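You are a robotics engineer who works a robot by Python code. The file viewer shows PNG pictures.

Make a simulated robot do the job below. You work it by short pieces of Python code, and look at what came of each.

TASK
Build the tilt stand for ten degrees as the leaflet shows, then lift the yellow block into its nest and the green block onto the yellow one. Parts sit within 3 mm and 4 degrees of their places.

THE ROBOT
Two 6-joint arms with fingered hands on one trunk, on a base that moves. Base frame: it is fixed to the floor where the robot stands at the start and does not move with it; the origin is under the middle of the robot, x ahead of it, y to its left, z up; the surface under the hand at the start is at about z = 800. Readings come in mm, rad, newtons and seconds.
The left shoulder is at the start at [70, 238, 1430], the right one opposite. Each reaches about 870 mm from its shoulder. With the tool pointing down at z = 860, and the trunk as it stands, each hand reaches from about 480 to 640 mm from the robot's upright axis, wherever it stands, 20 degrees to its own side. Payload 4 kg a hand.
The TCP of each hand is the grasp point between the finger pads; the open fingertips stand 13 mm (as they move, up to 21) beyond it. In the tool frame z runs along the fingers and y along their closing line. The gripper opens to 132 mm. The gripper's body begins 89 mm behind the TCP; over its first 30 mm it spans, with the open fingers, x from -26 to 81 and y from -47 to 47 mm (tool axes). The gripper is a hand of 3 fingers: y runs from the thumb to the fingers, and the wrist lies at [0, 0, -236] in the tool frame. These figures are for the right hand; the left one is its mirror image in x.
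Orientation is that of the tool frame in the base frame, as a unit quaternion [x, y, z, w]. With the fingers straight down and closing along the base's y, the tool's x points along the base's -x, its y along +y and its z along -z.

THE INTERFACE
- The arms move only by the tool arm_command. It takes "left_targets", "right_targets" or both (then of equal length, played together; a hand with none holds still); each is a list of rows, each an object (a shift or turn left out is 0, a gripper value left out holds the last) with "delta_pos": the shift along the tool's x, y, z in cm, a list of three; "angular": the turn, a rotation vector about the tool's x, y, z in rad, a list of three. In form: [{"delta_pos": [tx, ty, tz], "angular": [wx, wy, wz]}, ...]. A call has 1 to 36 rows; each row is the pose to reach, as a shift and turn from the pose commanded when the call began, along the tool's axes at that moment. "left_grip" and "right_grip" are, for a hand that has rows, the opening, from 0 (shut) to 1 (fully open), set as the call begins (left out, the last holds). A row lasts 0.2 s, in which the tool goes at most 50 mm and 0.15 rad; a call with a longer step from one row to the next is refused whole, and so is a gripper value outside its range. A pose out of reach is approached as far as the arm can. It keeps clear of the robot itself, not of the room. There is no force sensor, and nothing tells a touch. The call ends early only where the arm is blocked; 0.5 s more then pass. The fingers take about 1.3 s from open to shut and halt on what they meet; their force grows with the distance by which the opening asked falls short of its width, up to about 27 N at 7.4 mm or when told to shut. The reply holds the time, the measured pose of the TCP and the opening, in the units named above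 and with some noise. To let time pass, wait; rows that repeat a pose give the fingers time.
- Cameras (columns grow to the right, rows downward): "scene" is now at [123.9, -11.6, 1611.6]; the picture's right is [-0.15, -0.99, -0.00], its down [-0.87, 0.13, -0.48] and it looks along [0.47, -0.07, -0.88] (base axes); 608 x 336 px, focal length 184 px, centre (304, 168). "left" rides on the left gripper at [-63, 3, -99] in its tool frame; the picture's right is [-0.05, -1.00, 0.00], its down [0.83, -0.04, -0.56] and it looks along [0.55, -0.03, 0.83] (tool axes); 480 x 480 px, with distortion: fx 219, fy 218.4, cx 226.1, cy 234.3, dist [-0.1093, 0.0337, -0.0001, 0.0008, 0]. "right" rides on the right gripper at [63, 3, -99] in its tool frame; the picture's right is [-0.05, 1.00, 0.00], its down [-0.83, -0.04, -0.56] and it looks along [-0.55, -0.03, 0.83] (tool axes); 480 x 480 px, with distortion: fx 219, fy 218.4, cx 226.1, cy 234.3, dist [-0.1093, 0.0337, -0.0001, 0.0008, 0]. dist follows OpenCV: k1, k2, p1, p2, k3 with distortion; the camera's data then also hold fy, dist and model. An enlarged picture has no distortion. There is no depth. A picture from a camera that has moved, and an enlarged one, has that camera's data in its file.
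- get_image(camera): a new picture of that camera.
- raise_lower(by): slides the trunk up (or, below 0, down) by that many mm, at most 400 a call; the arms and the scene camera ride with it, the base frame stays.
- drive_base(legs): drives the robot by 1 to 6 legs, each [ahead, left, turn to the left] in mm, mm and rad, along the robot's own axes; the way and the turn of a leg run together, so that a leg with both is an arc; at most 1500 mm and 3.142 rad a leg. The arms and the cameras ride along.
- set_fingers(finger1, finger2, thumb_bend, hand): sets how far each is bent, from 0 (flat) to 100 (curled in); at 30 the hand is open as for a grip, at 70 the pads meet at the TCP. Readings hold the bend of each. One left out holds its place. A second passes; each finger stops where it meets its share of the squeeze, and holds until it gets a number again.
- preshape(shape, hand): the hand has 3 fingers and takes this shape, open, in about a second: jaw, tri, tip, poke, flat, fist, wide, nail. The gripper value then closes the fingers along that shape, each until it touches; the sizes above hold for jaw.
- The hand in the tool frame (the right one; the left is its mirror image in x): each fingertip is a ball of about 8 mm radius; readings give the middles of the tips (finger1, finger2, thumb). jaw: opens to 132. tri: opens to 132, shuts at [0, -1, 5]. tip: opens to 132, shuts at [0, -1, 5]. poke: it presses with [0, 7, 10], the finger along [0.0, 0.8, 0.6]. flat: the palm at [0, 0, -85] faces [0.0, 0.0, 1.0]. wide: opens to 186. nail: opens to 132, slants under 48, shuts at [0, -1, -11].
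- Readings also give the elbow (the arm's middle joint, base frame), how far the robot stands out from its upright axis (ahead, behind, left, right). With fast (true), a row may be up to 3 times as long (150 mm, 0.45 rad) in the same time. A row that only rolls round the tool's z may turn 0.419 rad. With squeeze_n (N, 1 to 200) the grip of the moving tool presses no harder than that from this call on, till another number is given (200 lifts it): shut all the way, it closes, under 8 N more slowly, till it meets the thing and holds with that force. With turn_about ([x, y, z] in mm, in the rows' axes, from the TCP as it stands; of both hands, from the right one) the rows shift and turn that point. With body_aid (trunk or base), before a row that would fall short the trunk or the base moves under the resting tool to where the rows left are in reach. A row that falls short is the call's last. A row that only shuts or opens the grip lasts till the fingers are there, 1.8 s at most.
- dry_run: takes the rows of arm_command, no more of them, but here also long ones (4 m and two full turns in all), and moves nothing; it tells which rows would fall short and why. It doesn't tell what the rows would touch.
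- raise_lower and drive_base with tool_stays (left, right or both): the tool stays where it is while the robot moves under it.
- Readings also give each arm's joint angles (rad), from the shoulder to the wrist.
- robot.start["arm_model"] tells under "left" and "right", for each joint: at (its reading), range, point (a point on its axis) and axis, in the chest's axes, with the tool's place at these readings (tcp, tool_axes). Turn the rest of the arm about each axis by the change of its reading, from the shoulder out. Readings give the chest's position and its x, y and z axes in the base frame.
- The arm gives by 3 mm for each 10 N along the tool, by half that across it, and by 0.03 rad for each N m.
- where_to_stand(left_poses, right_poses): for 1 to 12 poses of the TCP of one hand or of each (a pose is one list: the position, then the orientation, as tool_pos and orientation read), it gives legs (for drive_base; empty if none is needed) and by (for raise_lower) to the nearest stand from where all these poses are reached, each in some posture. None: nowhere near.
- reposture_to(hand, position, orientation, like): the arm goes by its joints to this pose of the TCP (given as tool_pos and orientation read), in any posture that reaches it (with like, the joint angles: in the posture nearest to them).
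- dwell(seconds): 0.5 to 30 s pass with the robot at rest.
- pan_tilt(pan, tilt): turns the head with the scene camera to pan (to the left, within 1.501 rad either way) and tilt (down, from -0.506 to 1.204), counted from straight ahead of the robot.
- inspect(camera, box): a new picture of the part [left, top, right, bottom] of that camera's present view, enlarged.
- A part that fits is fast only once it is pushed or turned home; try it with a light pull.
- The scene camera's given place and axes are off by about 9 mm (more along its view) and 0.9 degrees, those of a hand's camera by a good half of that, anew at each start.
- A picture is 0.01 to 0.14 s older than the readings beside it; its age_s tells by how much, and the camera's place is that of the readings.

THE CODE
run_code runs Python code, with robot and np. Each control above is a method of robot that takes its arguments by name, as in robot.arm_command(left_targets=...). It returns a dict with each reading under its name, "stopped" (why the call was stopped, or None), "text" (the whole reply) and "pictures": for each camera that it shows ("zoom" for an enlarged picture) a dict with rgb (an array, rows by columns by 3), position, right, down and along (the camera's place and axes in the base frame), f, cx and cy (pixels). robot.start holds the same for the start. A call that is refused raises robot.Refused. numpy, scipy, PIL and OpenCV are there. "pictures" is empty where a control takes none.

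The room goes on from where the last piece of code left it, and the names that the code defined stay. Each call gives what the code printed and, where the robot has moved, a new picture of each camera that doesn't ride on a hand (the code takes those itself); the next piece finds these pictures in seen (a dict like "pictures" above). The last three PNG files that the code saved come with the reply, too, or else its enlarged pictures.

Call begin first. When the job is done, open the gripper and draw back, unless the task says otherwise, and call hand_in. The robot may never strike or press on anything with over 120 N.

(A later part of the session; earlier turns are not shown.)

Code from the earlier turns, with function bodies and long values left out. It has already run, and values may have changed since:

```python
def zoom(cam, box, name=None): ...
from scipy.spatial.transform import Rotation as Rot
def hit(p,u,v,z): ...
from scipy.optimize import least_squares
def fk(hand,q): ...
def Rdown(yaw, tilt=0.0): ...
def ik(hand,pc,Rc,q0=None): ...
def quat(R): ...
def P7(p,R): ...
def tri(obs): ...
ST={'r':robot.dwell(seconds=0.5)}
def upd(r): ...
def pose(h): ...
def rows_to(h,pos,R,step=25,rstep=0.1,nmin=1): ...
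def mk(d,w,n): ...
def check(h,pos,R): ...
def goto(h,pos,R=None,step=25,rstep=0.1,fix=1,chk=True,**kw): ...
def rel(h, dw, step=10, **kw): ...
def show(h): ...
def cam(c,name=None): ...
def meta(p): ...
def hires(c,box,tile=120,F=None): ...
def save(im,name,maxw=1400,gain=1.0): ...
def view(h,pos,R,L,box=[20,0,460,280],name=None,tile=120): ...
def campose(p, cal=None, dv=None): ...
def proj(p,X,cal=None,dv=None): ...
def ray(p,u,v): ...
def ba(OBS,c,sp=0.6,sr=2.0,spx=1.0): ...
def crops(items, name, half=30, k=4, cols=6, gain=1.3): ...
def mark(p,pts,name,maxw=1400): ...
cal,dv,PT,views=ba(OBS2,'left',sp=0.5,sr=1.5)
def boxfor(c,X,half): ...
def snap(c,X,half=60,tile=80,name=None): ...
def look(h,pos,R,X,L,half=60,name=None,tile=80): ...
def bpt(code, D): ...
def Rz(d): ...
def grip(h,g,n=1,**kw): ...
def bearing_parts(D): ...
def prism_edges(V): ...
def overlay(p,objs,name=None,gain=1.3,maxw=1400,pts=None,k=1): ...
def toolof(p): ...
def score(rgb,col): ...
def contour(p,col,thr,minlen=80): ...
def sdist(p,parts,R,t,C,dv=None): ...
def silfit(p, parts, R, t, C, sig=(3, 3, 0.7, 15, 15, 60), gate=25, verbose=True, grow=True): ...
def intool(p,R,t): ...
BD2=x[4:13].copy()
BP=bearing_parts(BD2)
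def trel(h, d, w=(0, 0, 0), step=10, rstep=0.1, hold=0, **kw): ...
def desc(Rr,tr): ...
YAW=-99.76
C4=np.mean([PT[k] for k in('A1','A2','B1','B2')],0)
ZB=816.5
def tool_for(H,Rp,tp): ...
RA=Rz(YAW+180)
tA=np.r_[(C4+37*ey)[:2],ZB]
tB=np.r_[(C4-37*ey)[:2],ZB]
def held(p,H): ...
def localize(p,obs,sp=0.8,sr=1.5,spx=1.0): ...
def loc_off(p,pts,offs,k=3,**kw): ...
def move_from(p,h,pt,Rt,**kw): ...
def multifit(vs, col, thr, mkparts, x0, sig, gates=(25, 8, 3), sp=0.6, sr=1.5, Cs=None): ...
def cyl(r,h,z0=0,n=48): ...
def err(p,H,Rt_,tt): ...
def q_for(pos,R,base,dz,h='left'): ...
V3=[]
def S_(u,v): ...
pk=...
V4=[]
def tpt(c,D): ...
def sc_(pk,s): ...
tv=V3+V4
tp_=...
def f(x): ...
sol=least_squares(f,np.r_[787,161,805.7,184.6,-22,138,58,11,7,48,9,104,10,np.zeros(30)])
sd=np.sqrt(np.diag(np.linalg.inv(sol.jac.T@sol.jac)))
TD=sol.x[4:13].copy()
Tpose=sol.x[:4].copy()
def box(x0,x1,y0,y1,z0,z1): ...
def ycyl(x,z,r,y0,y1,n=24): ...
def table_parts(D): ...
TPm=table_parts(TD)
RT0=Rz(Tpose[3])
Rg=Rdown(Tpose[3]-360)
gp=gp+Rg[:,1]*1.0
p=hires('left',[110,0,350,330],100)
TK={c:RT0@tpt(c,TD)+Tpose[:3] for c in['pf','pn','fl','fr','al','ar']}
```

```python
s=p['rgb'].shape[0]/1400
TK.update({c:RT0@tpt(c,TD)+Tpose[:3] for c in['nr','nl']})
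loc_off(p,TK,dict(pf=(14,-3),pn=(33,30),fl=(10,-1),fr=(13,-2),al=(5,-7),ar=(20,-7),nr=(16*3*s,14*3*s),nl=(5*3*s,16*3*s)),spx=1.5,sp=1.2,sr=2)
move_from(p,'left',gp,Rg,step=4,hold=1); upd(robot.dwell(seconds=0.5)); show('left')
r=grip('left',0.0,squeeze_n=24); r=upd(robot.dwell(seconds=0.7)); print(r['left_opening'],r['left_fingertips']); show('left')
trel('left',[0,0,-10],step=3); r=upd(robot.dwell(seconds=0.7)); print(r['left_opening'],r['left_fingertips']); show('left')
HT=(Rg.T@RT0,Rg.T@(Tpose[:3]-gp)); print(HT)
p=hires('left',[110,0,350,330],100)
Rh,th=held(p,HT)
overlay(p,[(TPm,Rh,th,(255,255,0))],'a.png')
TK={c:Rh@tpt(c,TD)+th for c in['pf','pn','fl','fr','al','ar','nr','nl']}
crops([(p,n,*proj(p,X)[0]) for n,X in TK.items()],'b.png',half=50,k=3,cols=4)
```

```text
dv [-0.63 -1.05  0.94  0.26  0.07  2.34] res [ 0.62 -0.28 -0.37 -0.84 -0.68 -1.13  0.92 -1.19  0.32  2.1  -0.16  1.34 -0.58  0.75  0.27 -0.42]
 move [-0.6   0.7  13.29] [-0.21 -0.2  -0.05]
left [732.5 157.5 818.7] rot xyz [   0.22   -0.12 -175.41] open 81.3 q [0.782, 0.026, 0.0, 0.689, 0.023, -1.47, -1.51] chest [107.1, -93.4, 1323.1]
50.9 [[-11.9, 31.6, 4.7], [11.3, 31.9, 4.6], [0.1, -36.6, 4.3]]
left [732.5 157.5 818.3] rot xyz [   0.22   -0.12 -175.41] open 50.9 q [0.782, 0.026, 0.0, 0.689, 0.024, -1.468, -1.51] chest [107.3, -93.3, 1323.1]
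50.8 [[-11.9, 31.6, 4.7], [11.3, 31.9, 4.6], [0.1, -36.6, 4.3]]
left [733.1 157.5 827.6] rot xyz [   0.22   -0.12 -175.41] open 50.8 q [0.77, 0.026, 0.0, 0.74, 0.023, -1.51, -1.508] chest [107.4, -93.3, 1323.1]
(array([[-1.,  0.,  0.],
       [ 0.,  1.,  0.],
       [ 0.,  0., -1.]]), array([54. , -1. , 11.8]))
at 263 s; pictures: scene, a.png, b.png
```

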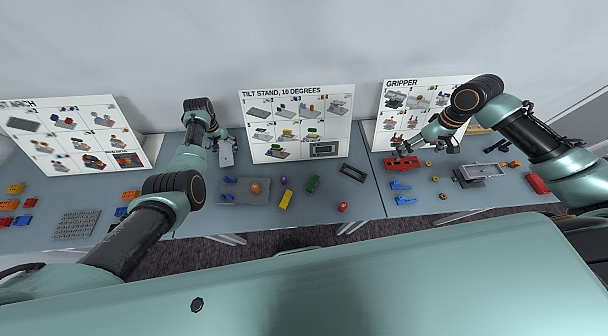

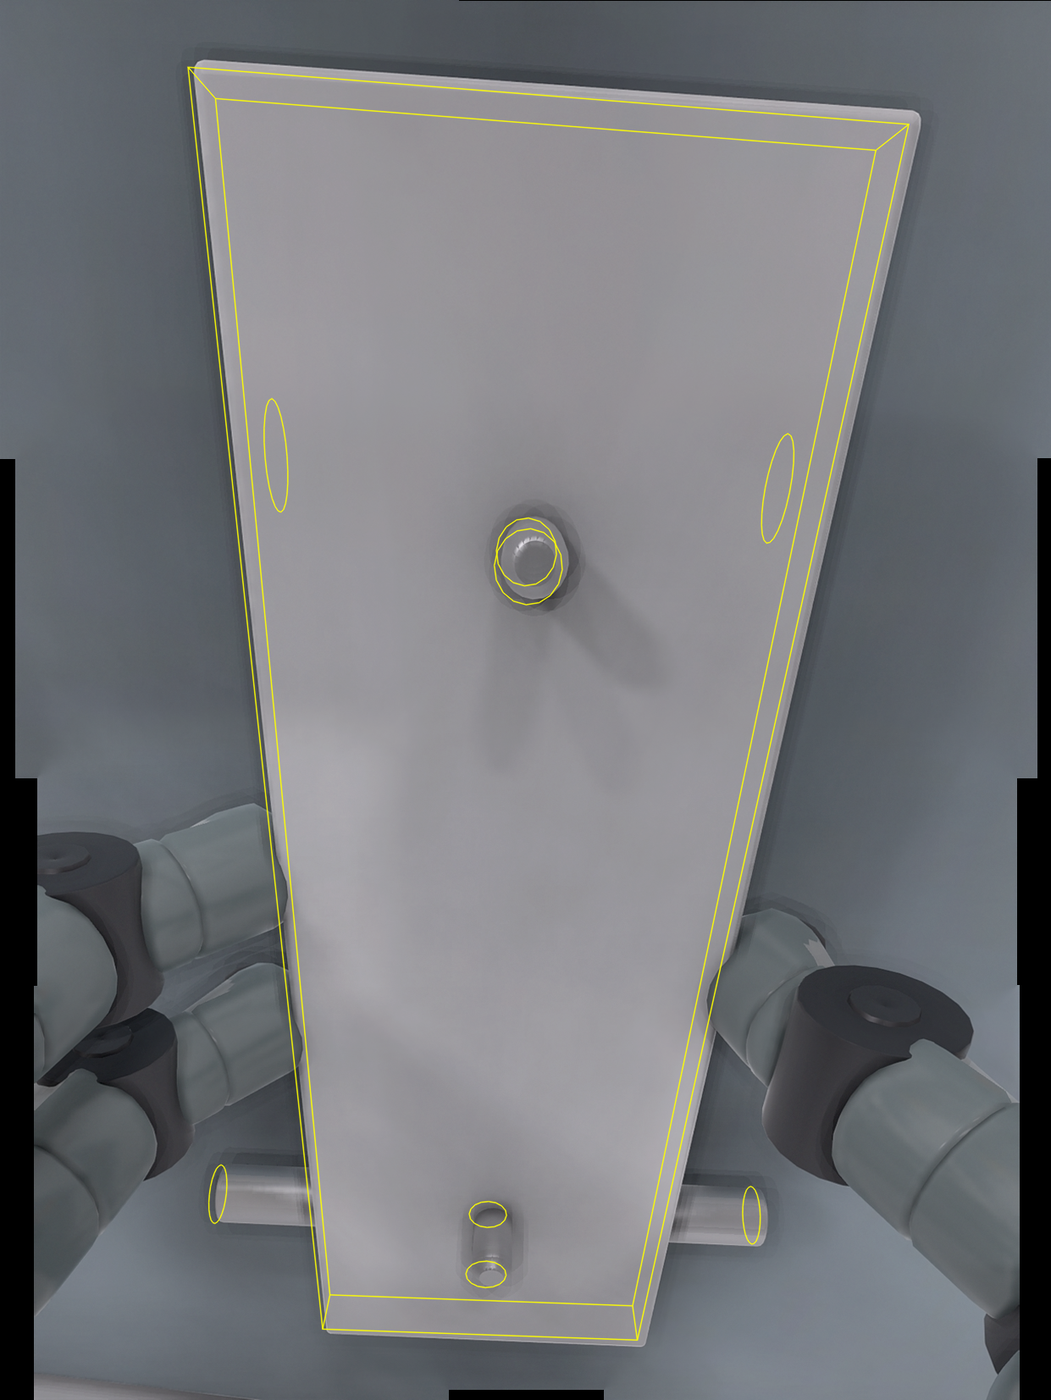

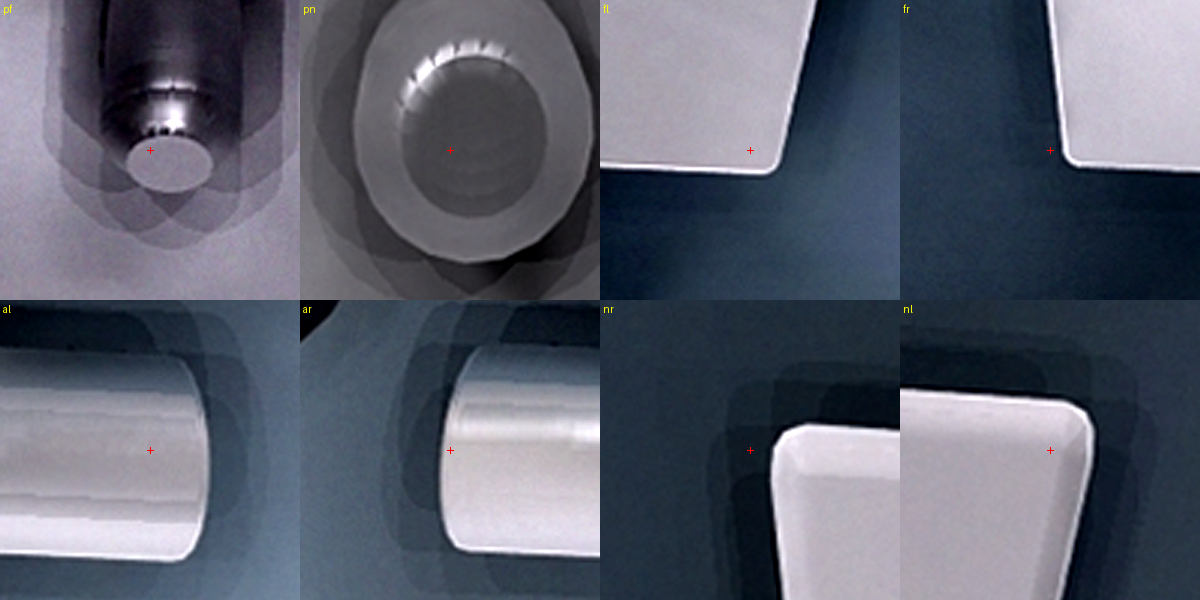

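```python
def pnp_hand(p,H,obs,sig=(2,2,2,30,30,30),spx=1.5):
    # obs: (point in the part's frame, pixel)
    R,t=held(p,H); X=np.array([o[0] for o in obs]); U=np.array([o[1] for o in obs])
    def pz(x): return R@Rot.from_rotvec(x[3:6]/1000).as_matrix(), t+R@x[:3]
    def f(x):
        R_,t_=pz(x); return np.r_[((proj(p,X@R_.T+t_)-U)/spx).ravel(),x/np.array(sig)]
    s=least_squares(f,np.zeros(6)); print(' pnp',s.x,'+-',np.sqrt(np.diag(np.linalg.inv(s.jac.T@s.jac))),'res',s.fun[:-6]*spx)
    return intool(p,*pz(s.x))
offs=dict(pf=(20,14),pn=(23,-14),fl=(28,25),fr=(16,17),al=(30,6),ar=(20,-3),nr=(23,-25),nl=(45,-48))
HT=pnp_hand(p,HT,[(tpt(c,TD),proj(p,TK[c])[0]+np.array(o)/3) for c,o in offs.items()])
print(HT[1],Rot.from_matrix(HT[0]@np.diag([-1.,1,-1])).as_euler('xyz',degrees=True),'mid-plane at grip',HT[1]+HT[0]@[54,0,7])
pT0=p
a=cam('left')['rgb']; r=upd(robot.dwell(seconds=4)); print(r['left_opening'],r['left_fingertips']); b=cam('left')['rgb']
p=hires('left',[110,0,350,330],100); Rh,th=held(p,HT)
TK={c:Rh@tpt(c,TD)+th for c in['pf','pn','fl','fr','al','ar','nr','nl']}
crops([(p,n,*proj(p,X)[0]) for n,X in TK.items()],'b.png',half=50,k=3,cols=4)
```

```text
pnp [  0.43  -1.13   1.03 -10.52   3.87   3.44] +- [0.05 0.08 0.11 2.63 1.52 0.75] res [ 0.16 -0.65  0.2  -1.53 -0.6  -2.23  0.77 -2.27  0.63  3.26 -0.23  2.69 -0.95 -0.12  0.4   1.15]
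[53.57 -2.13 10.77] [ 0.6   0.22 -0.2 ] mid-plane at grip [-0.45 -1.87  3.98]
50.8 [[-11.9, 31.6, 4.7], [11.3, 31.9, 4.6], [0.1, -36.6, 4.3]]
at 267 s; pictures: scene, b.png
```

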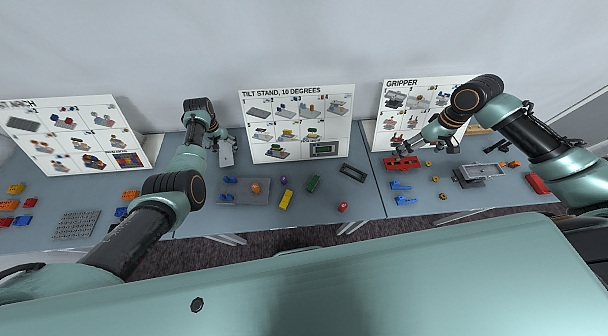

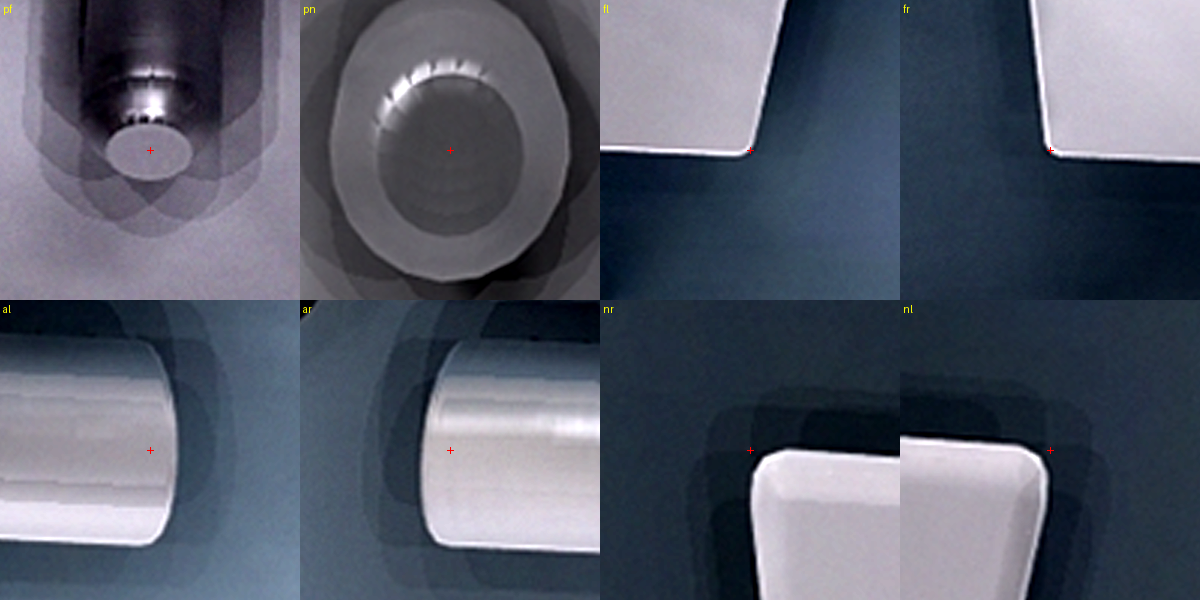

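```python
trel('left',[0,0,-90],step=15); show('left')
upd(robot.raise_lower(by=105,tool_stays='left')); show('left')
goto('left',[620,175,925],Rdown(-175.4),fix=0,step=15)
goto('left',[590,180,925],Rdown(YAW),fix=0,step=15,rstep=0.07); show('left')
upd(robot.drive_base(legs=[[-54,-100,0]])); print(ST['r']['robot x, y, heading']); show('left')
RTg=Rz(YAW)@Rot.from_euler('y',-10,degrees=True).as_matrix(); tT=np.r_[C4[:2],ZB+26]
pt,Rt=tool_for(HT,RTg,tT+[0,0,34]); print(pt,Rot.from_matrix(Rt@Rdown(0).T).as_euler('xyz',degrees=True))
goto('left',pt+[0,0,20],Rt,fix=0,step=10,rstep=0.05); goto('left',pt,Rt,fix=0,step=8); upd(robot.dwell(seconds=0.5)); show('left')
p=hires('left',[90,0,370,340],100); Rh,th=held(p,HT)
overlay(p,[(TPm,Rh,th,(255,255,0)),(BP,RA,tA,(0,255,0)),(BP,RA,tB,(0,255,0))],'a.png',pts=[PT[c] for c in('c1','c2','c3','c4')])
TK={c:Rh@tpt(c,TD)+th for c in['pf','pn','fl','fr','al','ar','nr','nl']}
crops([(p,n,*proj(p,X)[0]) for n,X in TK.items()],'b.png',half=50,k=3,cols=4)
```

```text
left [732.4 157.7 919.3] rot xyz [   0.23   -0.01 -175.41] open 50.8 q [0.766, 0.03, 0.0, 1.038, 0.026, -1.801, -1.503] chest [107.3, -93.3, 1323.1]
left [734.7 157.  918.7] rot xyz [   0.22   -0.12 -175.41] open 50.8 q [0.787, 0.026, 0.0, 0.682, 0.023, -1.466, -1.51] chest [105.4, -94.0, 1423.4]
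left [589.2 180.3 924.6] rot xyz [ -0.28   0.38 -99.82] open 50.8 q [0.227, 0.099, 0.0, 1.576, 0.093, -1.803, -0.171] chest [103.9, -92.5, 1422.7]
[48.2, -194.6, -0.003]
left [534.4  78.1 924.6] rot xyz [ -0.28   0.38 -99.98] open 50.8 q [0.227, 0.099, 0.0, 1.574, 0.093, -1.803, -0.173] chest [49.6, -195.2, 1422.7]
[535.45  87.9  896.63] [  0.64 -10.22 -99.96]
left [534.5  86.4 896.8] rot xyz [  1.01 -10.17 -99.54] open 50.8 q [0.23, 0.222, 0.0, 1.443, 0.398, -1.693, -0.171] chest [49.9, -194.3, 1422.3]
at 282 s; pictures: scene, a.png, b.png
```

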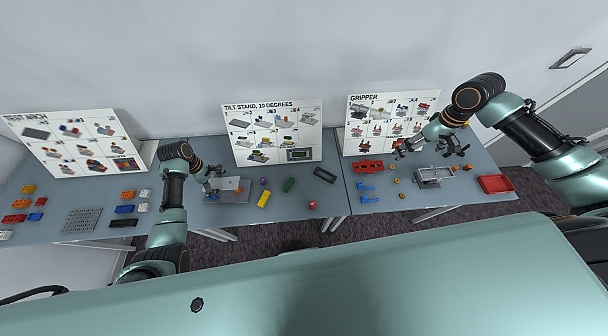

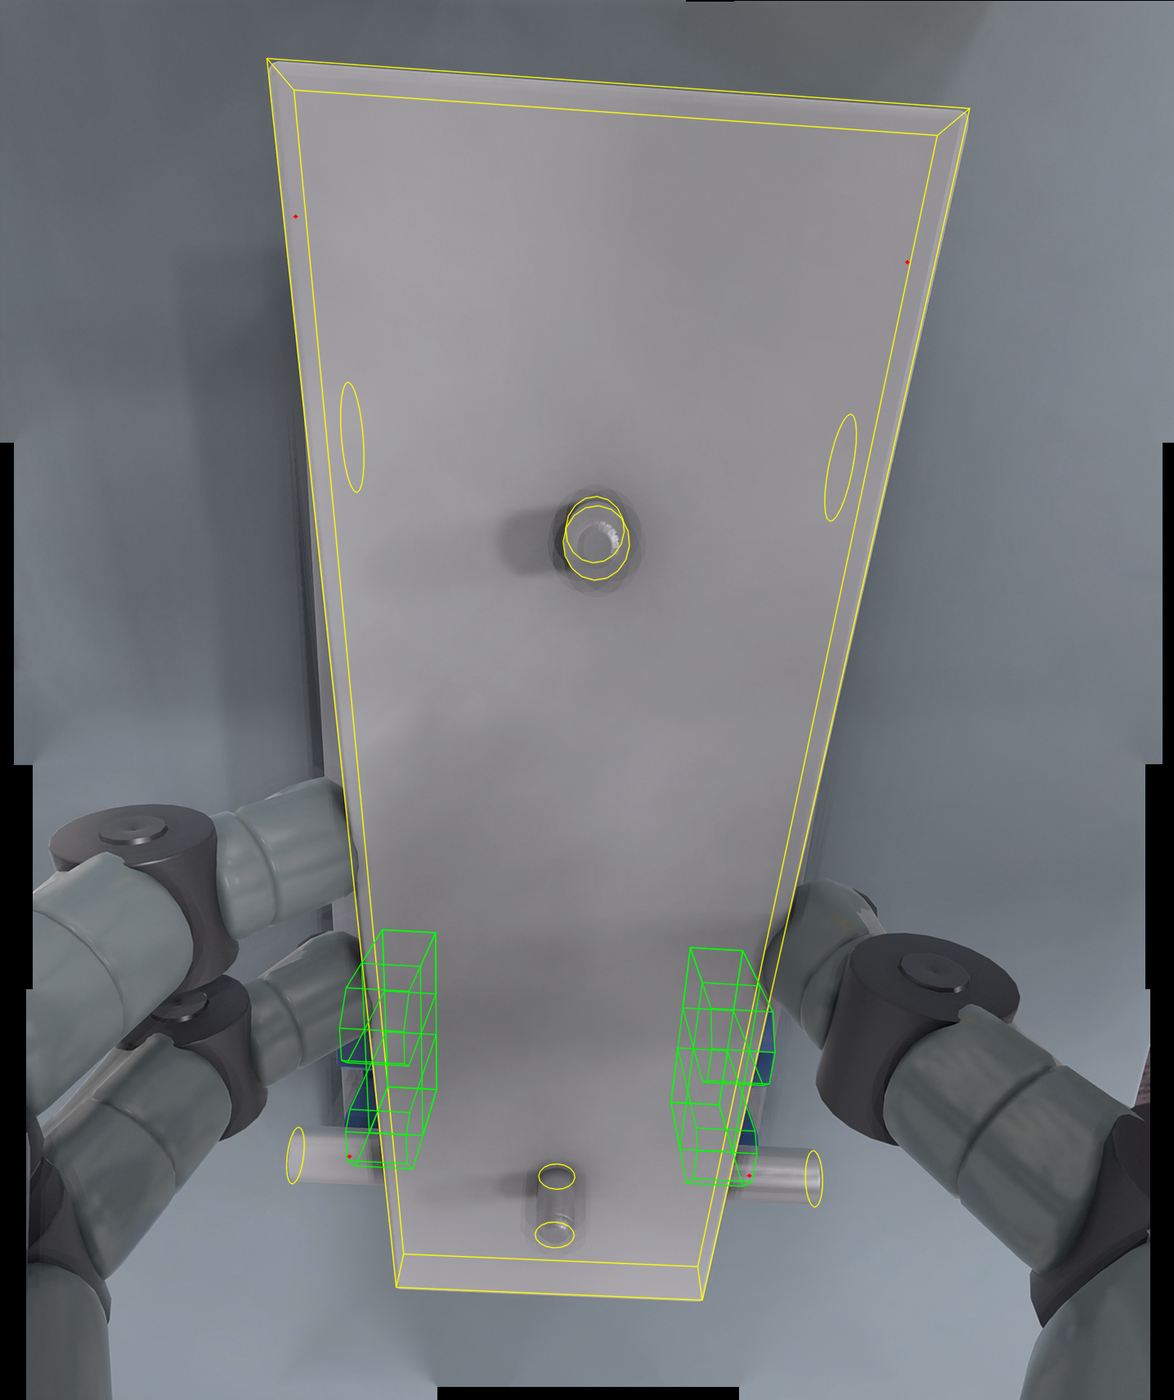

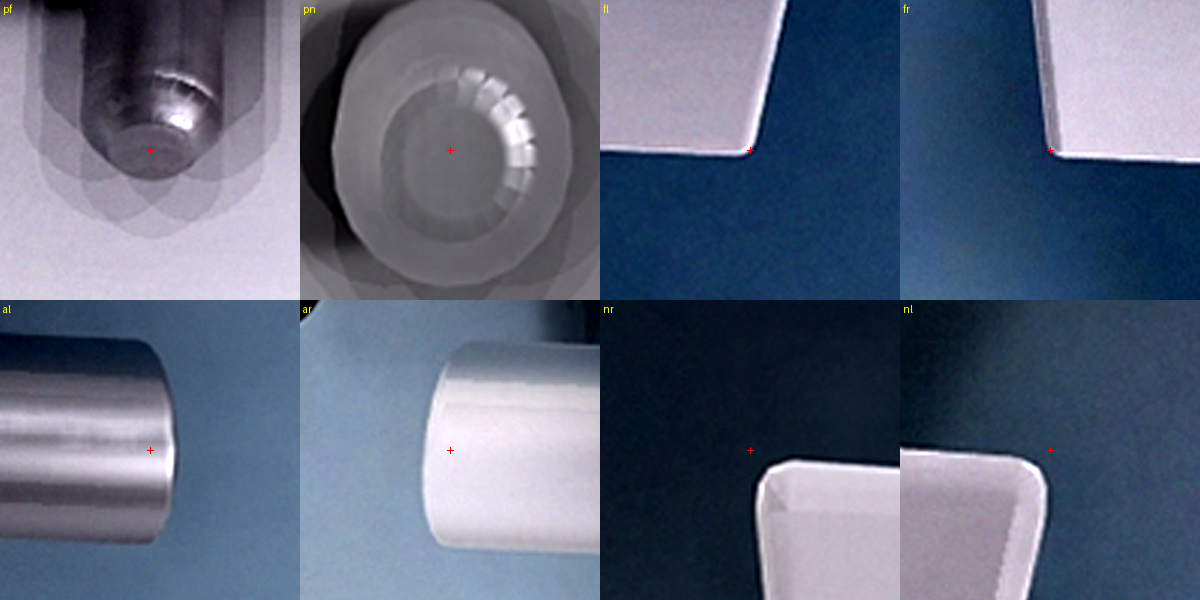

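```python
err(p,HT,RTg,tT)
move_from(p,'left',*tool_for(HT,RTg,tT+[0,0,22]),step=4,hold=1); upd(robot.dwell(seconds=0.5)); show('left')
p=hires('left',[130,200,330,320],60); Rh,th=held(p,HT); err(p,HT,RTg,tT)
overlay(p,[(TPm,Rh,th,(255,255,0)),(BP,RA,tA,(0,255,0)),(BP,RA,tB,(0,255,0))],'a.png')
save(p,'b.png',gain=1.4); print(p['rgb'].shape)
save(snap('scene',tT,16,32),'c.png',gain=1.3)
```

```text
err ex,ey,z [ 1.21 -0.88 35.11] [ 0.28 -0.05  0.34]
 move [ 3.51  0.42 12.75] [0.28 0.04 0.34]
left [535.2  88.1 885.8] rot xyz [   0.9   -10.19 -100.1 ] open 51.3 q [0.239, 0.216, 0.0, 1.393, 0.389, -1.655, -0.197] chest [49.9, -194.3, 1422.3]
 err ex,ey,z [-1.78  0.4  21.89] [ 0.32  0.07 -0.03]
(961, 1594, 3)
at 284 s; pictures: scene, a.png, b.png, c.png
```

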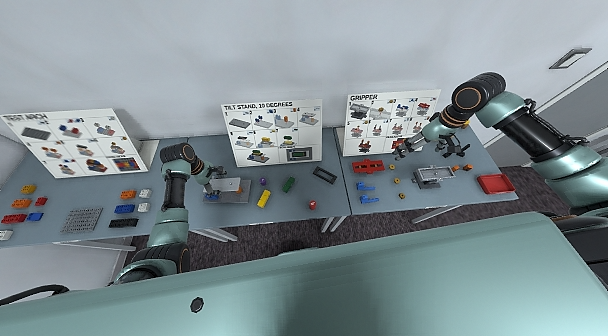

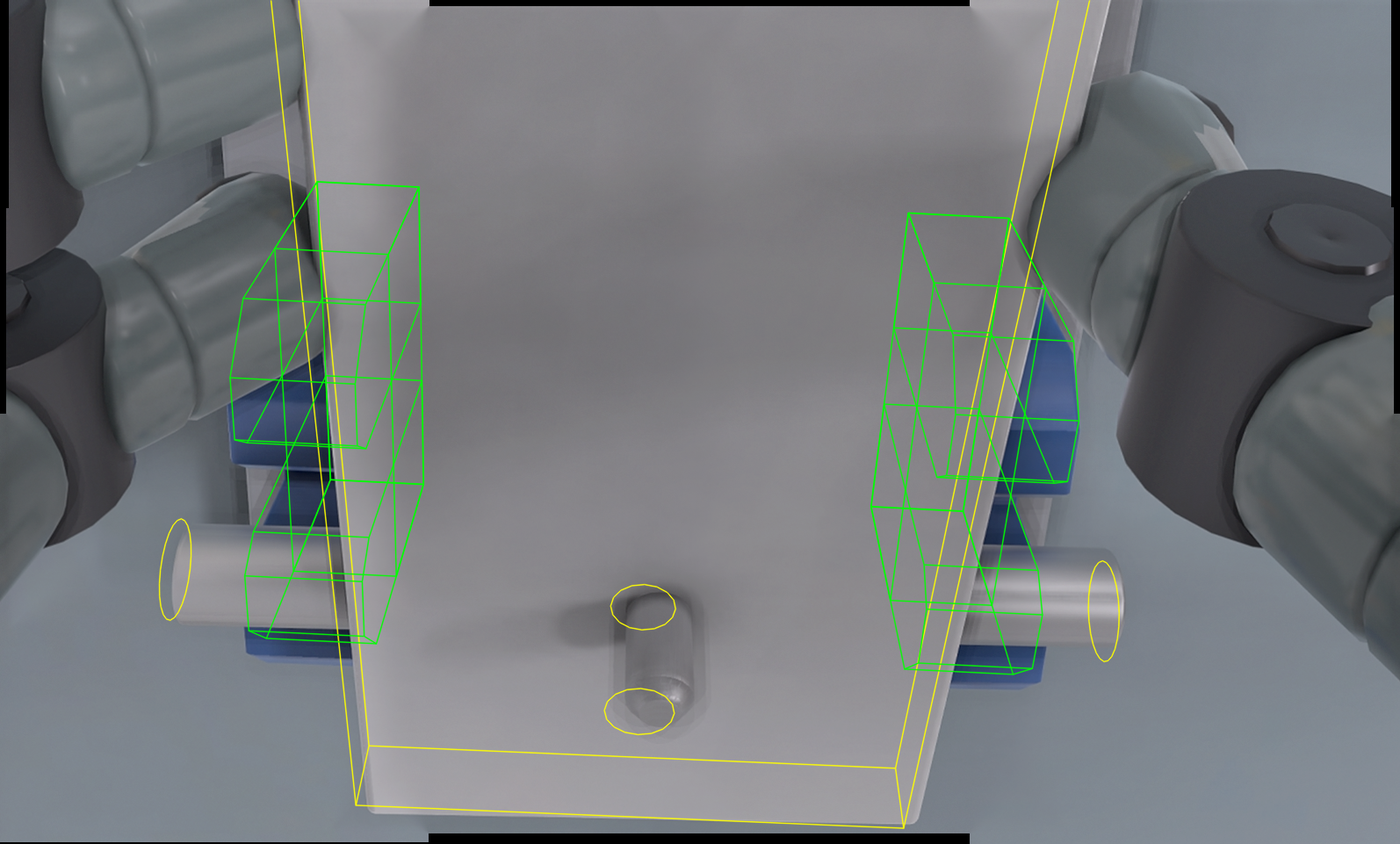

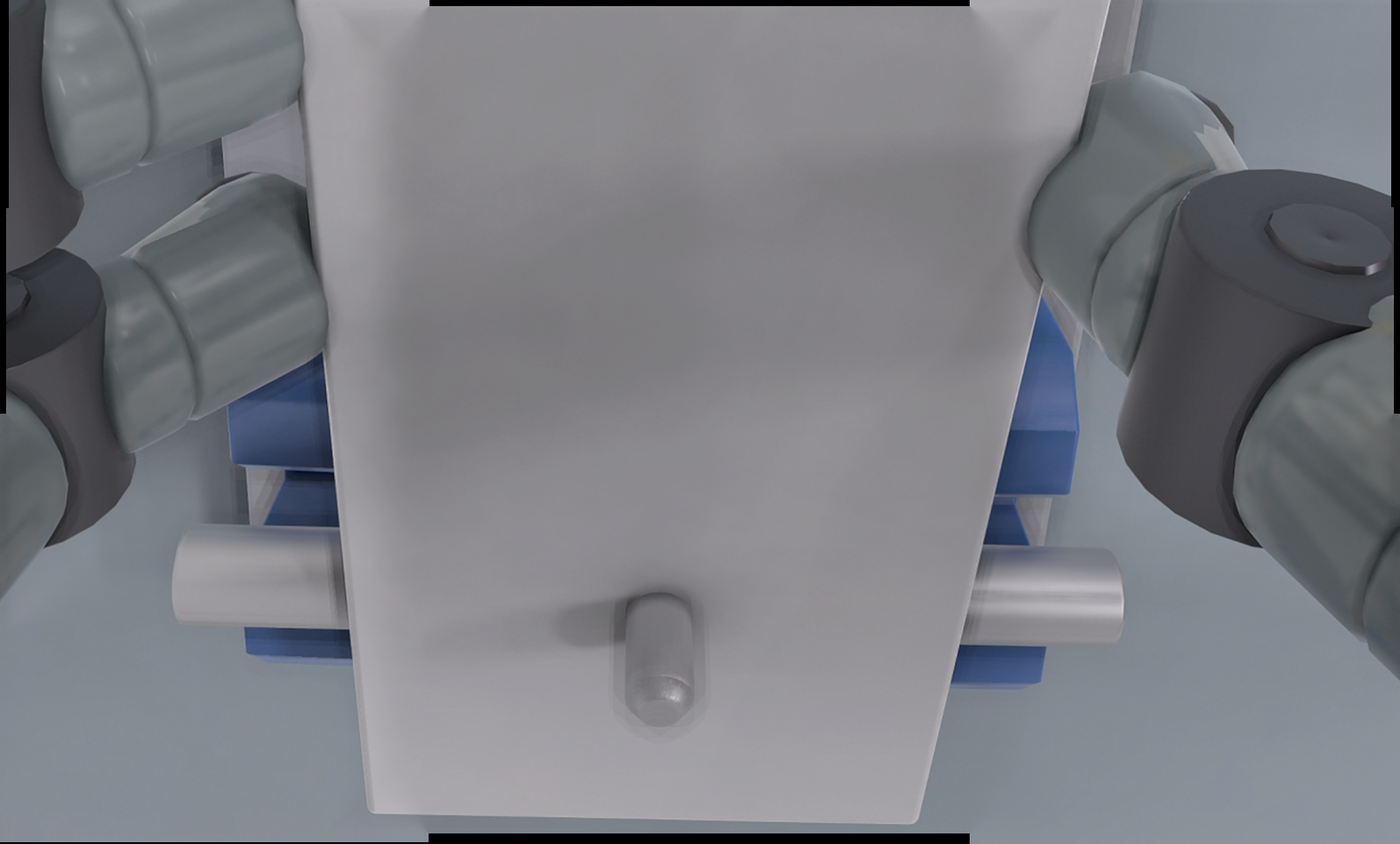

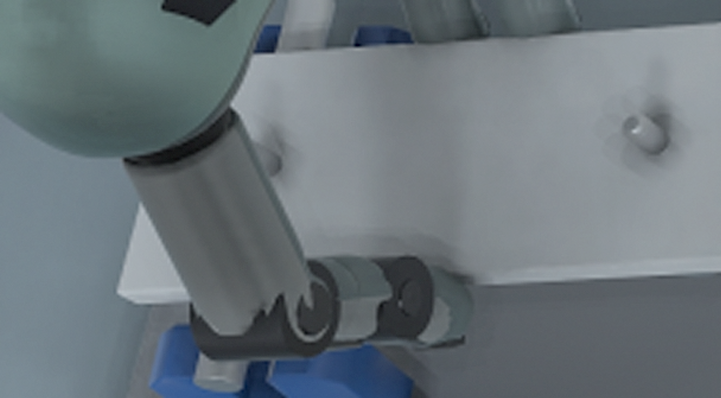

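```python
pz1=p
print(ST['r']['left_fingertips'],ST['r']['left_opening'])
p=hires('left',[90,0,370,340],100); Rh,th=held(p,HT)
overlay(p,[(TPm,Rh,th,(255,255,0)),(BP,RA,tA,(0,255,0)),(BP,RA,tB,(0,255,0))],'a.png')
TK={c:Rh@tpt(c,TD)+th for c in['pf','pn','fl','fr','al','ar','nr','nl']}
crops([(p,n,*proj(p,X)[0]) for n,X in TK.items()],'b.png',half=75,k=2,cols=4)
```

```text
[[-12.2, 30.9, 4.6], [11.7, 31.0, 4.9], [-0.4, -37.3, 4.7]] 51.3
at 284 s; pictures: a.png, b.png
```

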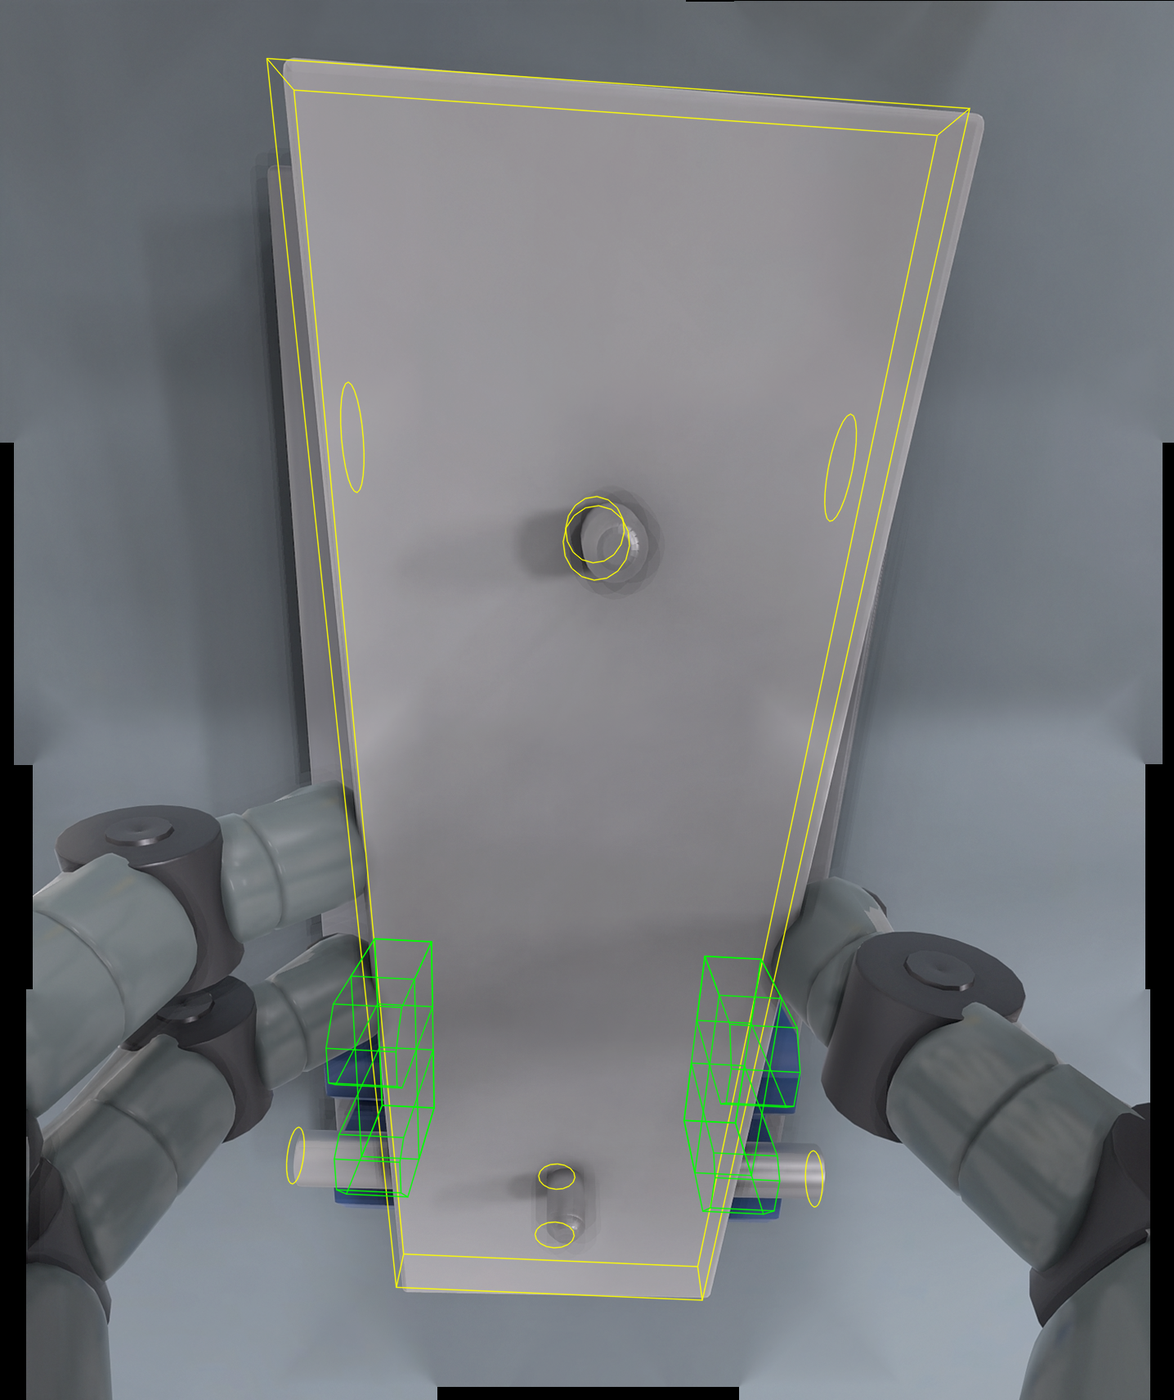

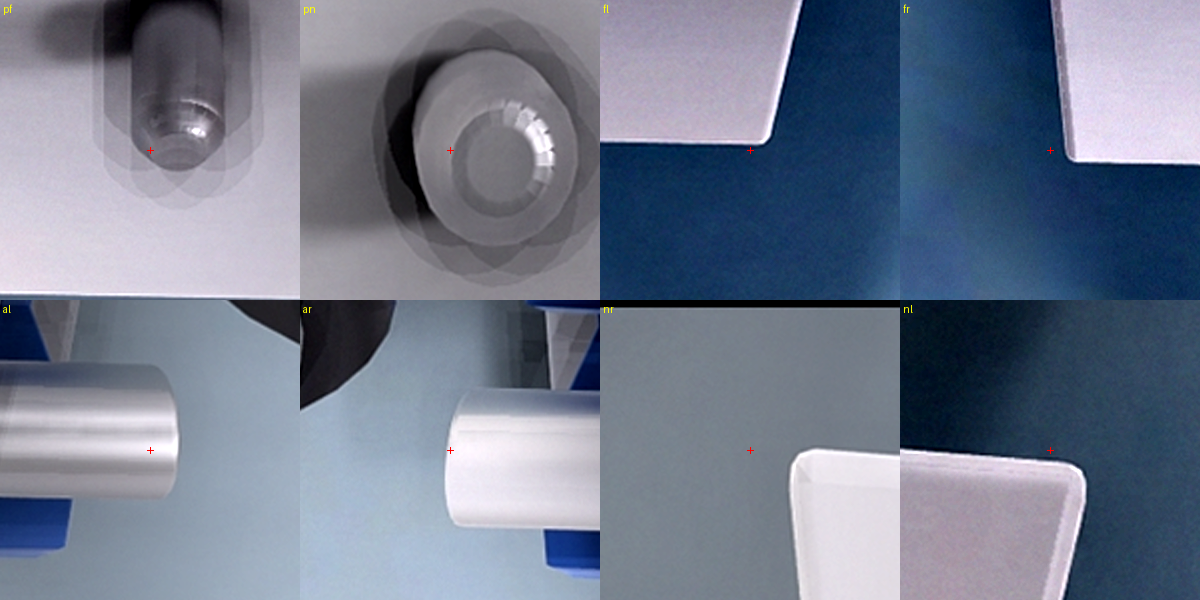

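```python
offs=dict(pf=(28,2),pn=(50,14),fl=(18,-6),fr=(18,11),al=(13,-18),ar=(11,8),nr=(40,-1),nl=(37,14))
HT2=pnp_hand(p,HT,[(tpt(c,TD),proj(p,TK[c])[0]+np.array(o)/2) for c,o in offs.items()],sig=(2,2,2,60,30,30))
def dT(H): print(H[1],Rot.from_matrix(H[0]@np.diag([-1.,1,-1])).as_euler('xyz',degrees=True),'sides at grip',H[1]+H[0]@[54,28.6,7],H[1]+H[0]@[54,-28.6,7])
dT(HT); dT(HT2)
s=1594/1400
# outer top corners of the bearings in the close picture (A on the left, B on the right)
def bw(t,code): return t+RA@bpt(code,BD2)
ob=[(bw(tA,'-b+'),(232,463)),(bw(tA,'+a+'),(246,653)),(bw(tB,'-b-'),(1070,493)),(bw(tB,'+a-'),(1042,682)),(bw(tB,'-a-'),(1079,431))]
for X,q in ob: print(proj(pz1,X)[0]/s,q)
localize(pz1,[(X,np.array(q)*s) for X,q in ob],sp=1.2,sr=2,spx=4)
err(pz1,HT2,RTg,tT)
overlay(pz1,[(TPm,*held(pz1,HT2),(255,255,0)),(BP,RA,tA,(0,255,0)),(BP,RA,tB,(0,255,0))],'a.png')
```

```text
pnp [-0.15 -1.22 -0.2  26.59 -3.83 -0.28] +- [0.04 0.08 0.11 2.65 1.52 0.75] res [ 0.42 -0.27 -0.17 -1.66 -0.38 -1.81  0.45 -1.63 -1.04  2.79  0.99  2.33 -0.75  0.04  0.64  0.83]
[53.57 -2.13 10.77] [ 0.6   0.22 -0.2 ] sides at grip [-0.35 26.73  4.28] [ -0.55 -30.47   3.68]
[53.72 -3.35 10.96] [-0.92  0.   -0.18] sides at grip [-0.19 25.3   3.5 ] [ -0.37 -31.89   4.42]
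[234.26 439.44] (232, 463)
[248.43 630.37] (246, 653)
[1067.07  481.22] (1070, 493)
[1031.93  668.18] (1042, 682)
[1078.5   420.44] (1079, 431)
 dv [ 0.   -0.84 -1.53 -0.7   1.64 -2.74] res [ 0.11 -6.86  1.19 -5.32  1.14  3.72 -6.78  1.99  3.84  4.89]
 err ex,ey,z [-0.95 -0.61 20.06] [ 1.73 -0.21 -0.18]
at 284 s; pictures: a.png
```

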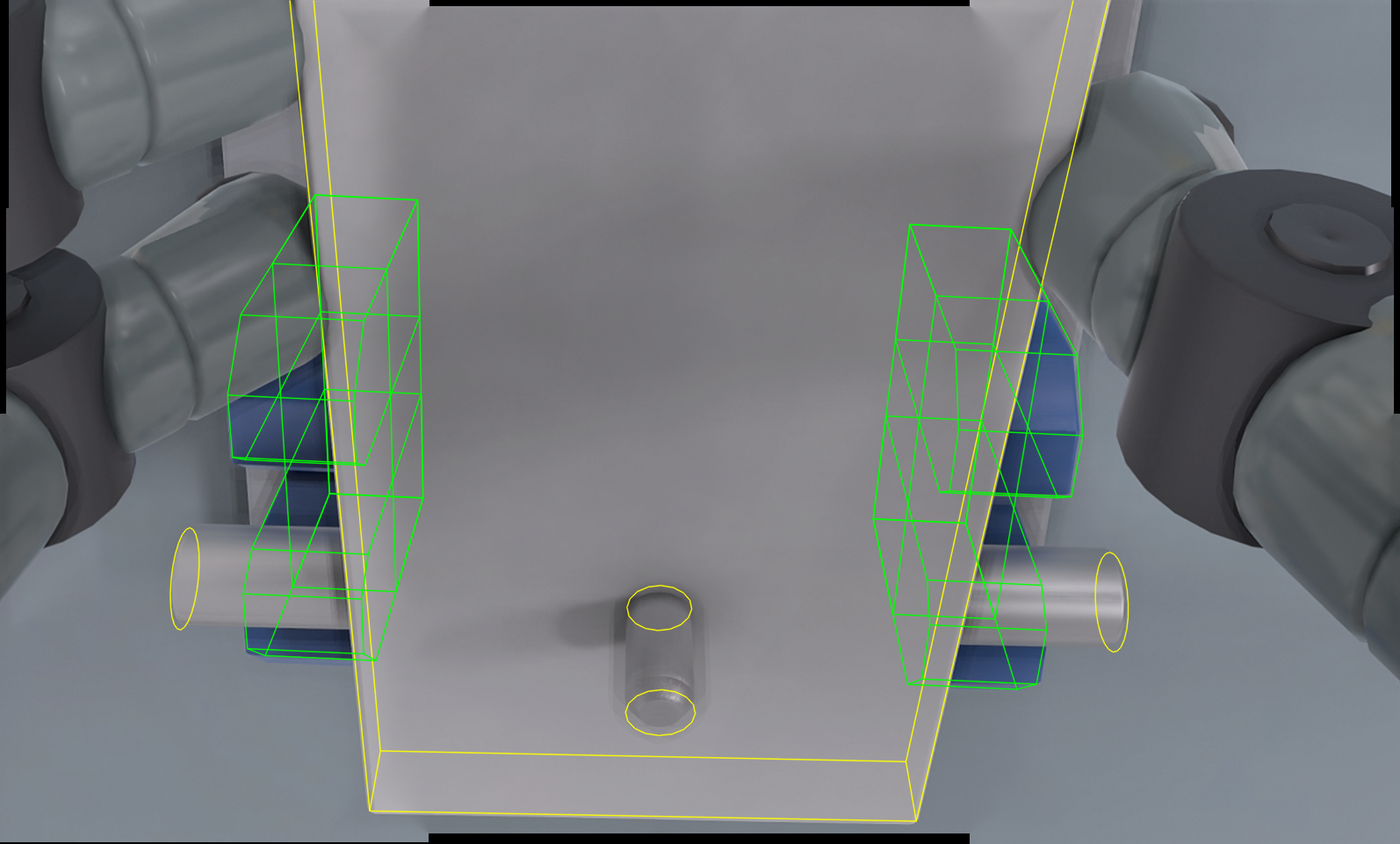

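```python
HT=HT2
move_from(pz1,'left',*tool_for(HT,RTg,tT+[0,0,19.5]),step=2,rstep=0.02,hold=1)
rel('left',[0,0,-10.5],step=2); r=upd(robot.dwell(seconds=0.5)); show('left'); print(r['left_fingertips'])
p=hires('left',[130,200,330,320],60); Rh,th=held(p,HT); err(p,HT,RTg,tT)
overlay(p,[(TPm,Rh,th,(255,255,0)),(BP,RA,tA,(0,255,0)),(BP,RA,tB,(0,255,0))],'a.png')
save(p,'b.png',gain=1.4)
```

```text
move [-0.86  1.11  1.02] [ 1.73  0.2  -0.19]
left [536.8  86.3 873.2] rot xyz [ -1.12  -9.7  -99.84] open 51.3 q [0.267, 0.192, 0.0, 1.325, 0.347, -1.648, -0.209] chest [50.1, -194.2, 1422.3]
[[-12.2, 30.9, 4.6], [11.7, 31.0, 4.9], [-0.4, -37.3, 4.7]]
 err ex,ey,z [ 0.36 -0.81  9.95] [-0.13  0.37  0.22]
at 287 s; pictures: scene, a.png, b.png
```

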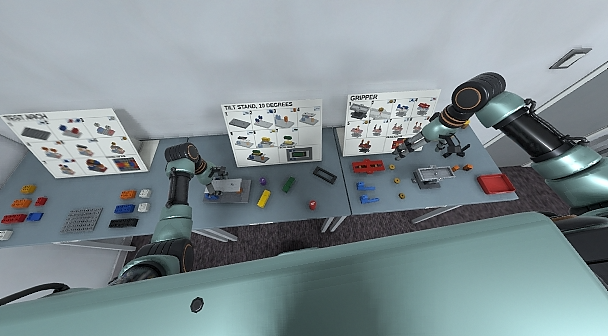

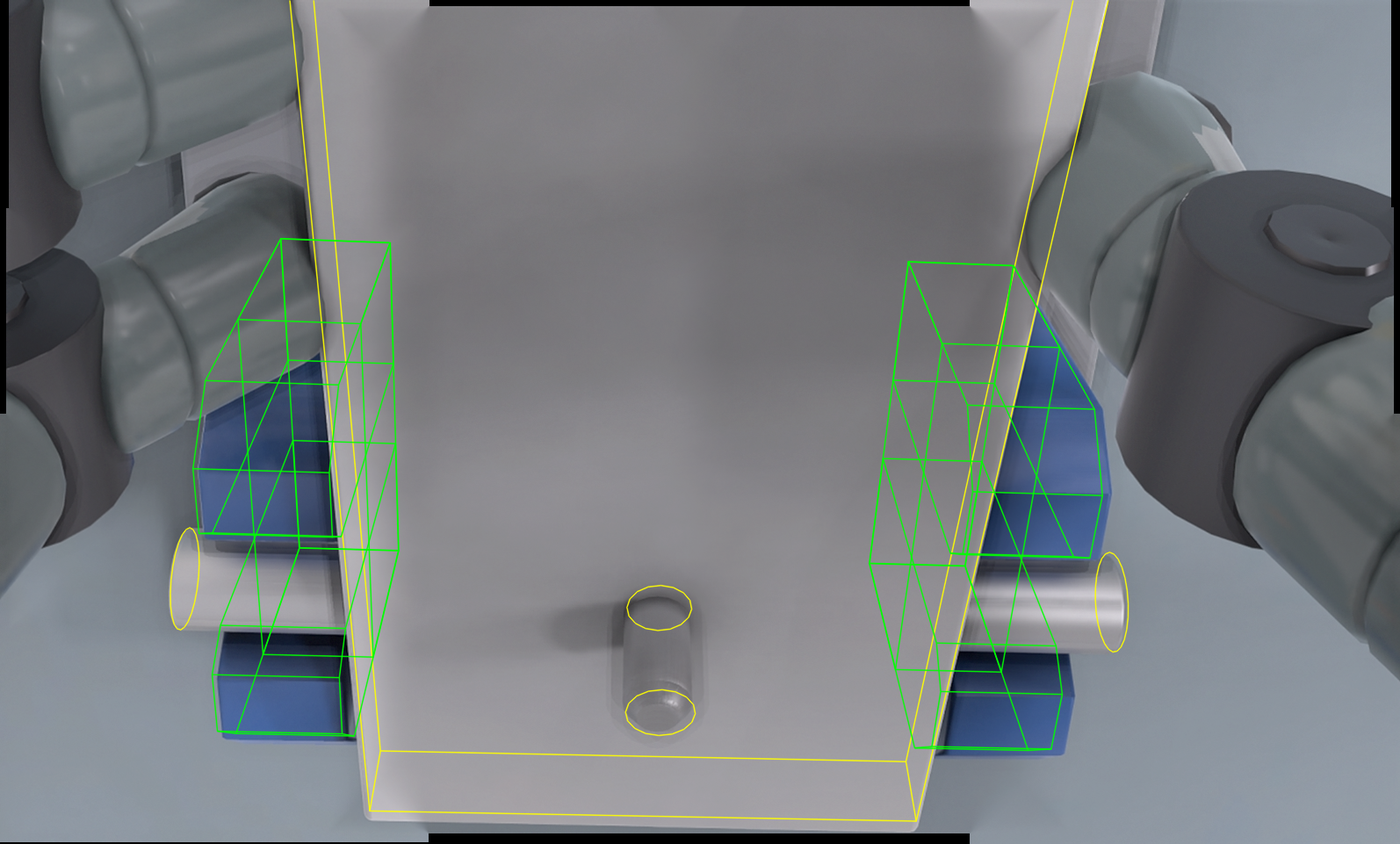

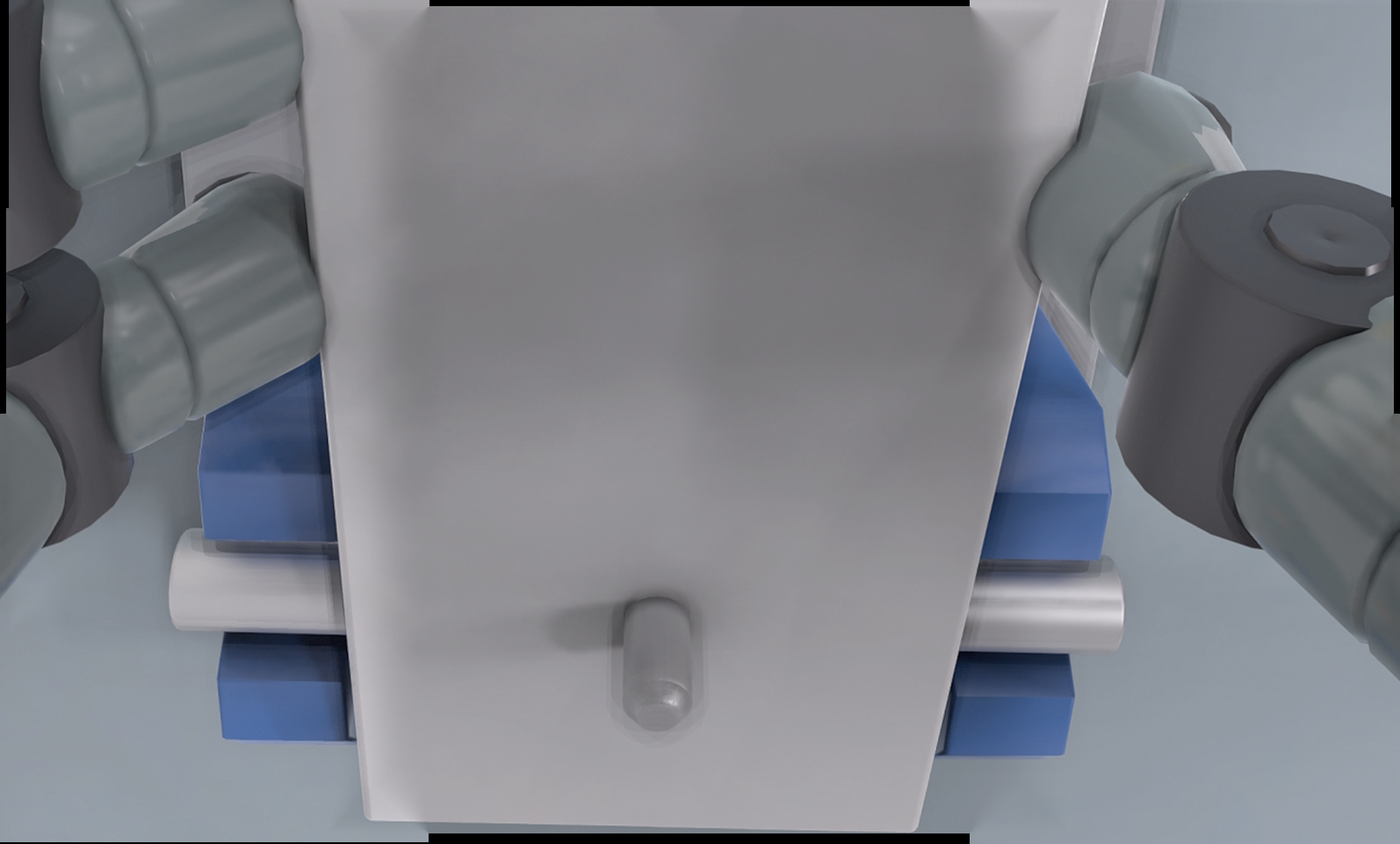

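```python
rel('left',[0,0,-6],step=1.2); r=upd(robot.dwell(seconds=0.5)); show('left'); print(r['left_fingertips'])
p=hires('left',[90,0,370,340],100); Rh,th=held(p,HT); err(p,HT,RTg,tT)
overlay(p,[(TPm,Rh,th,(255,255,0)),(BP,RA,tA,(0,255,0)),(BP,RA,tB,(0,255,0))],'a.png')
TK={c:Rh@tpt(c,TD)+th for c in['pf','pn','fl','fr','al','ar','nr','nl']}
crops([(p,n,*proj(p,X)[0]) for n,X in TK.items()],'b.png',half=75,k=2,cols=4)
```

```text
left [537.4  87.2 866.9] rot xyz [ -1.12  -9.7  -99.84] open 51.3 q [0.271, 0.192, 0.0, 1.3, 0.347, -1.627, -0.216] chest [50.0, -194.3, 1422.3]
[[-12.2, 30.9, 4.6], [11.7, 31.0, 4.9], [-0.4, -37.3, 4.7]]
 err ex,ey,z [ 0.29 -0.27  3.23] [-0.1   0.35  0.31]
at 289 s; pictures: scene, a.png, b.png
```

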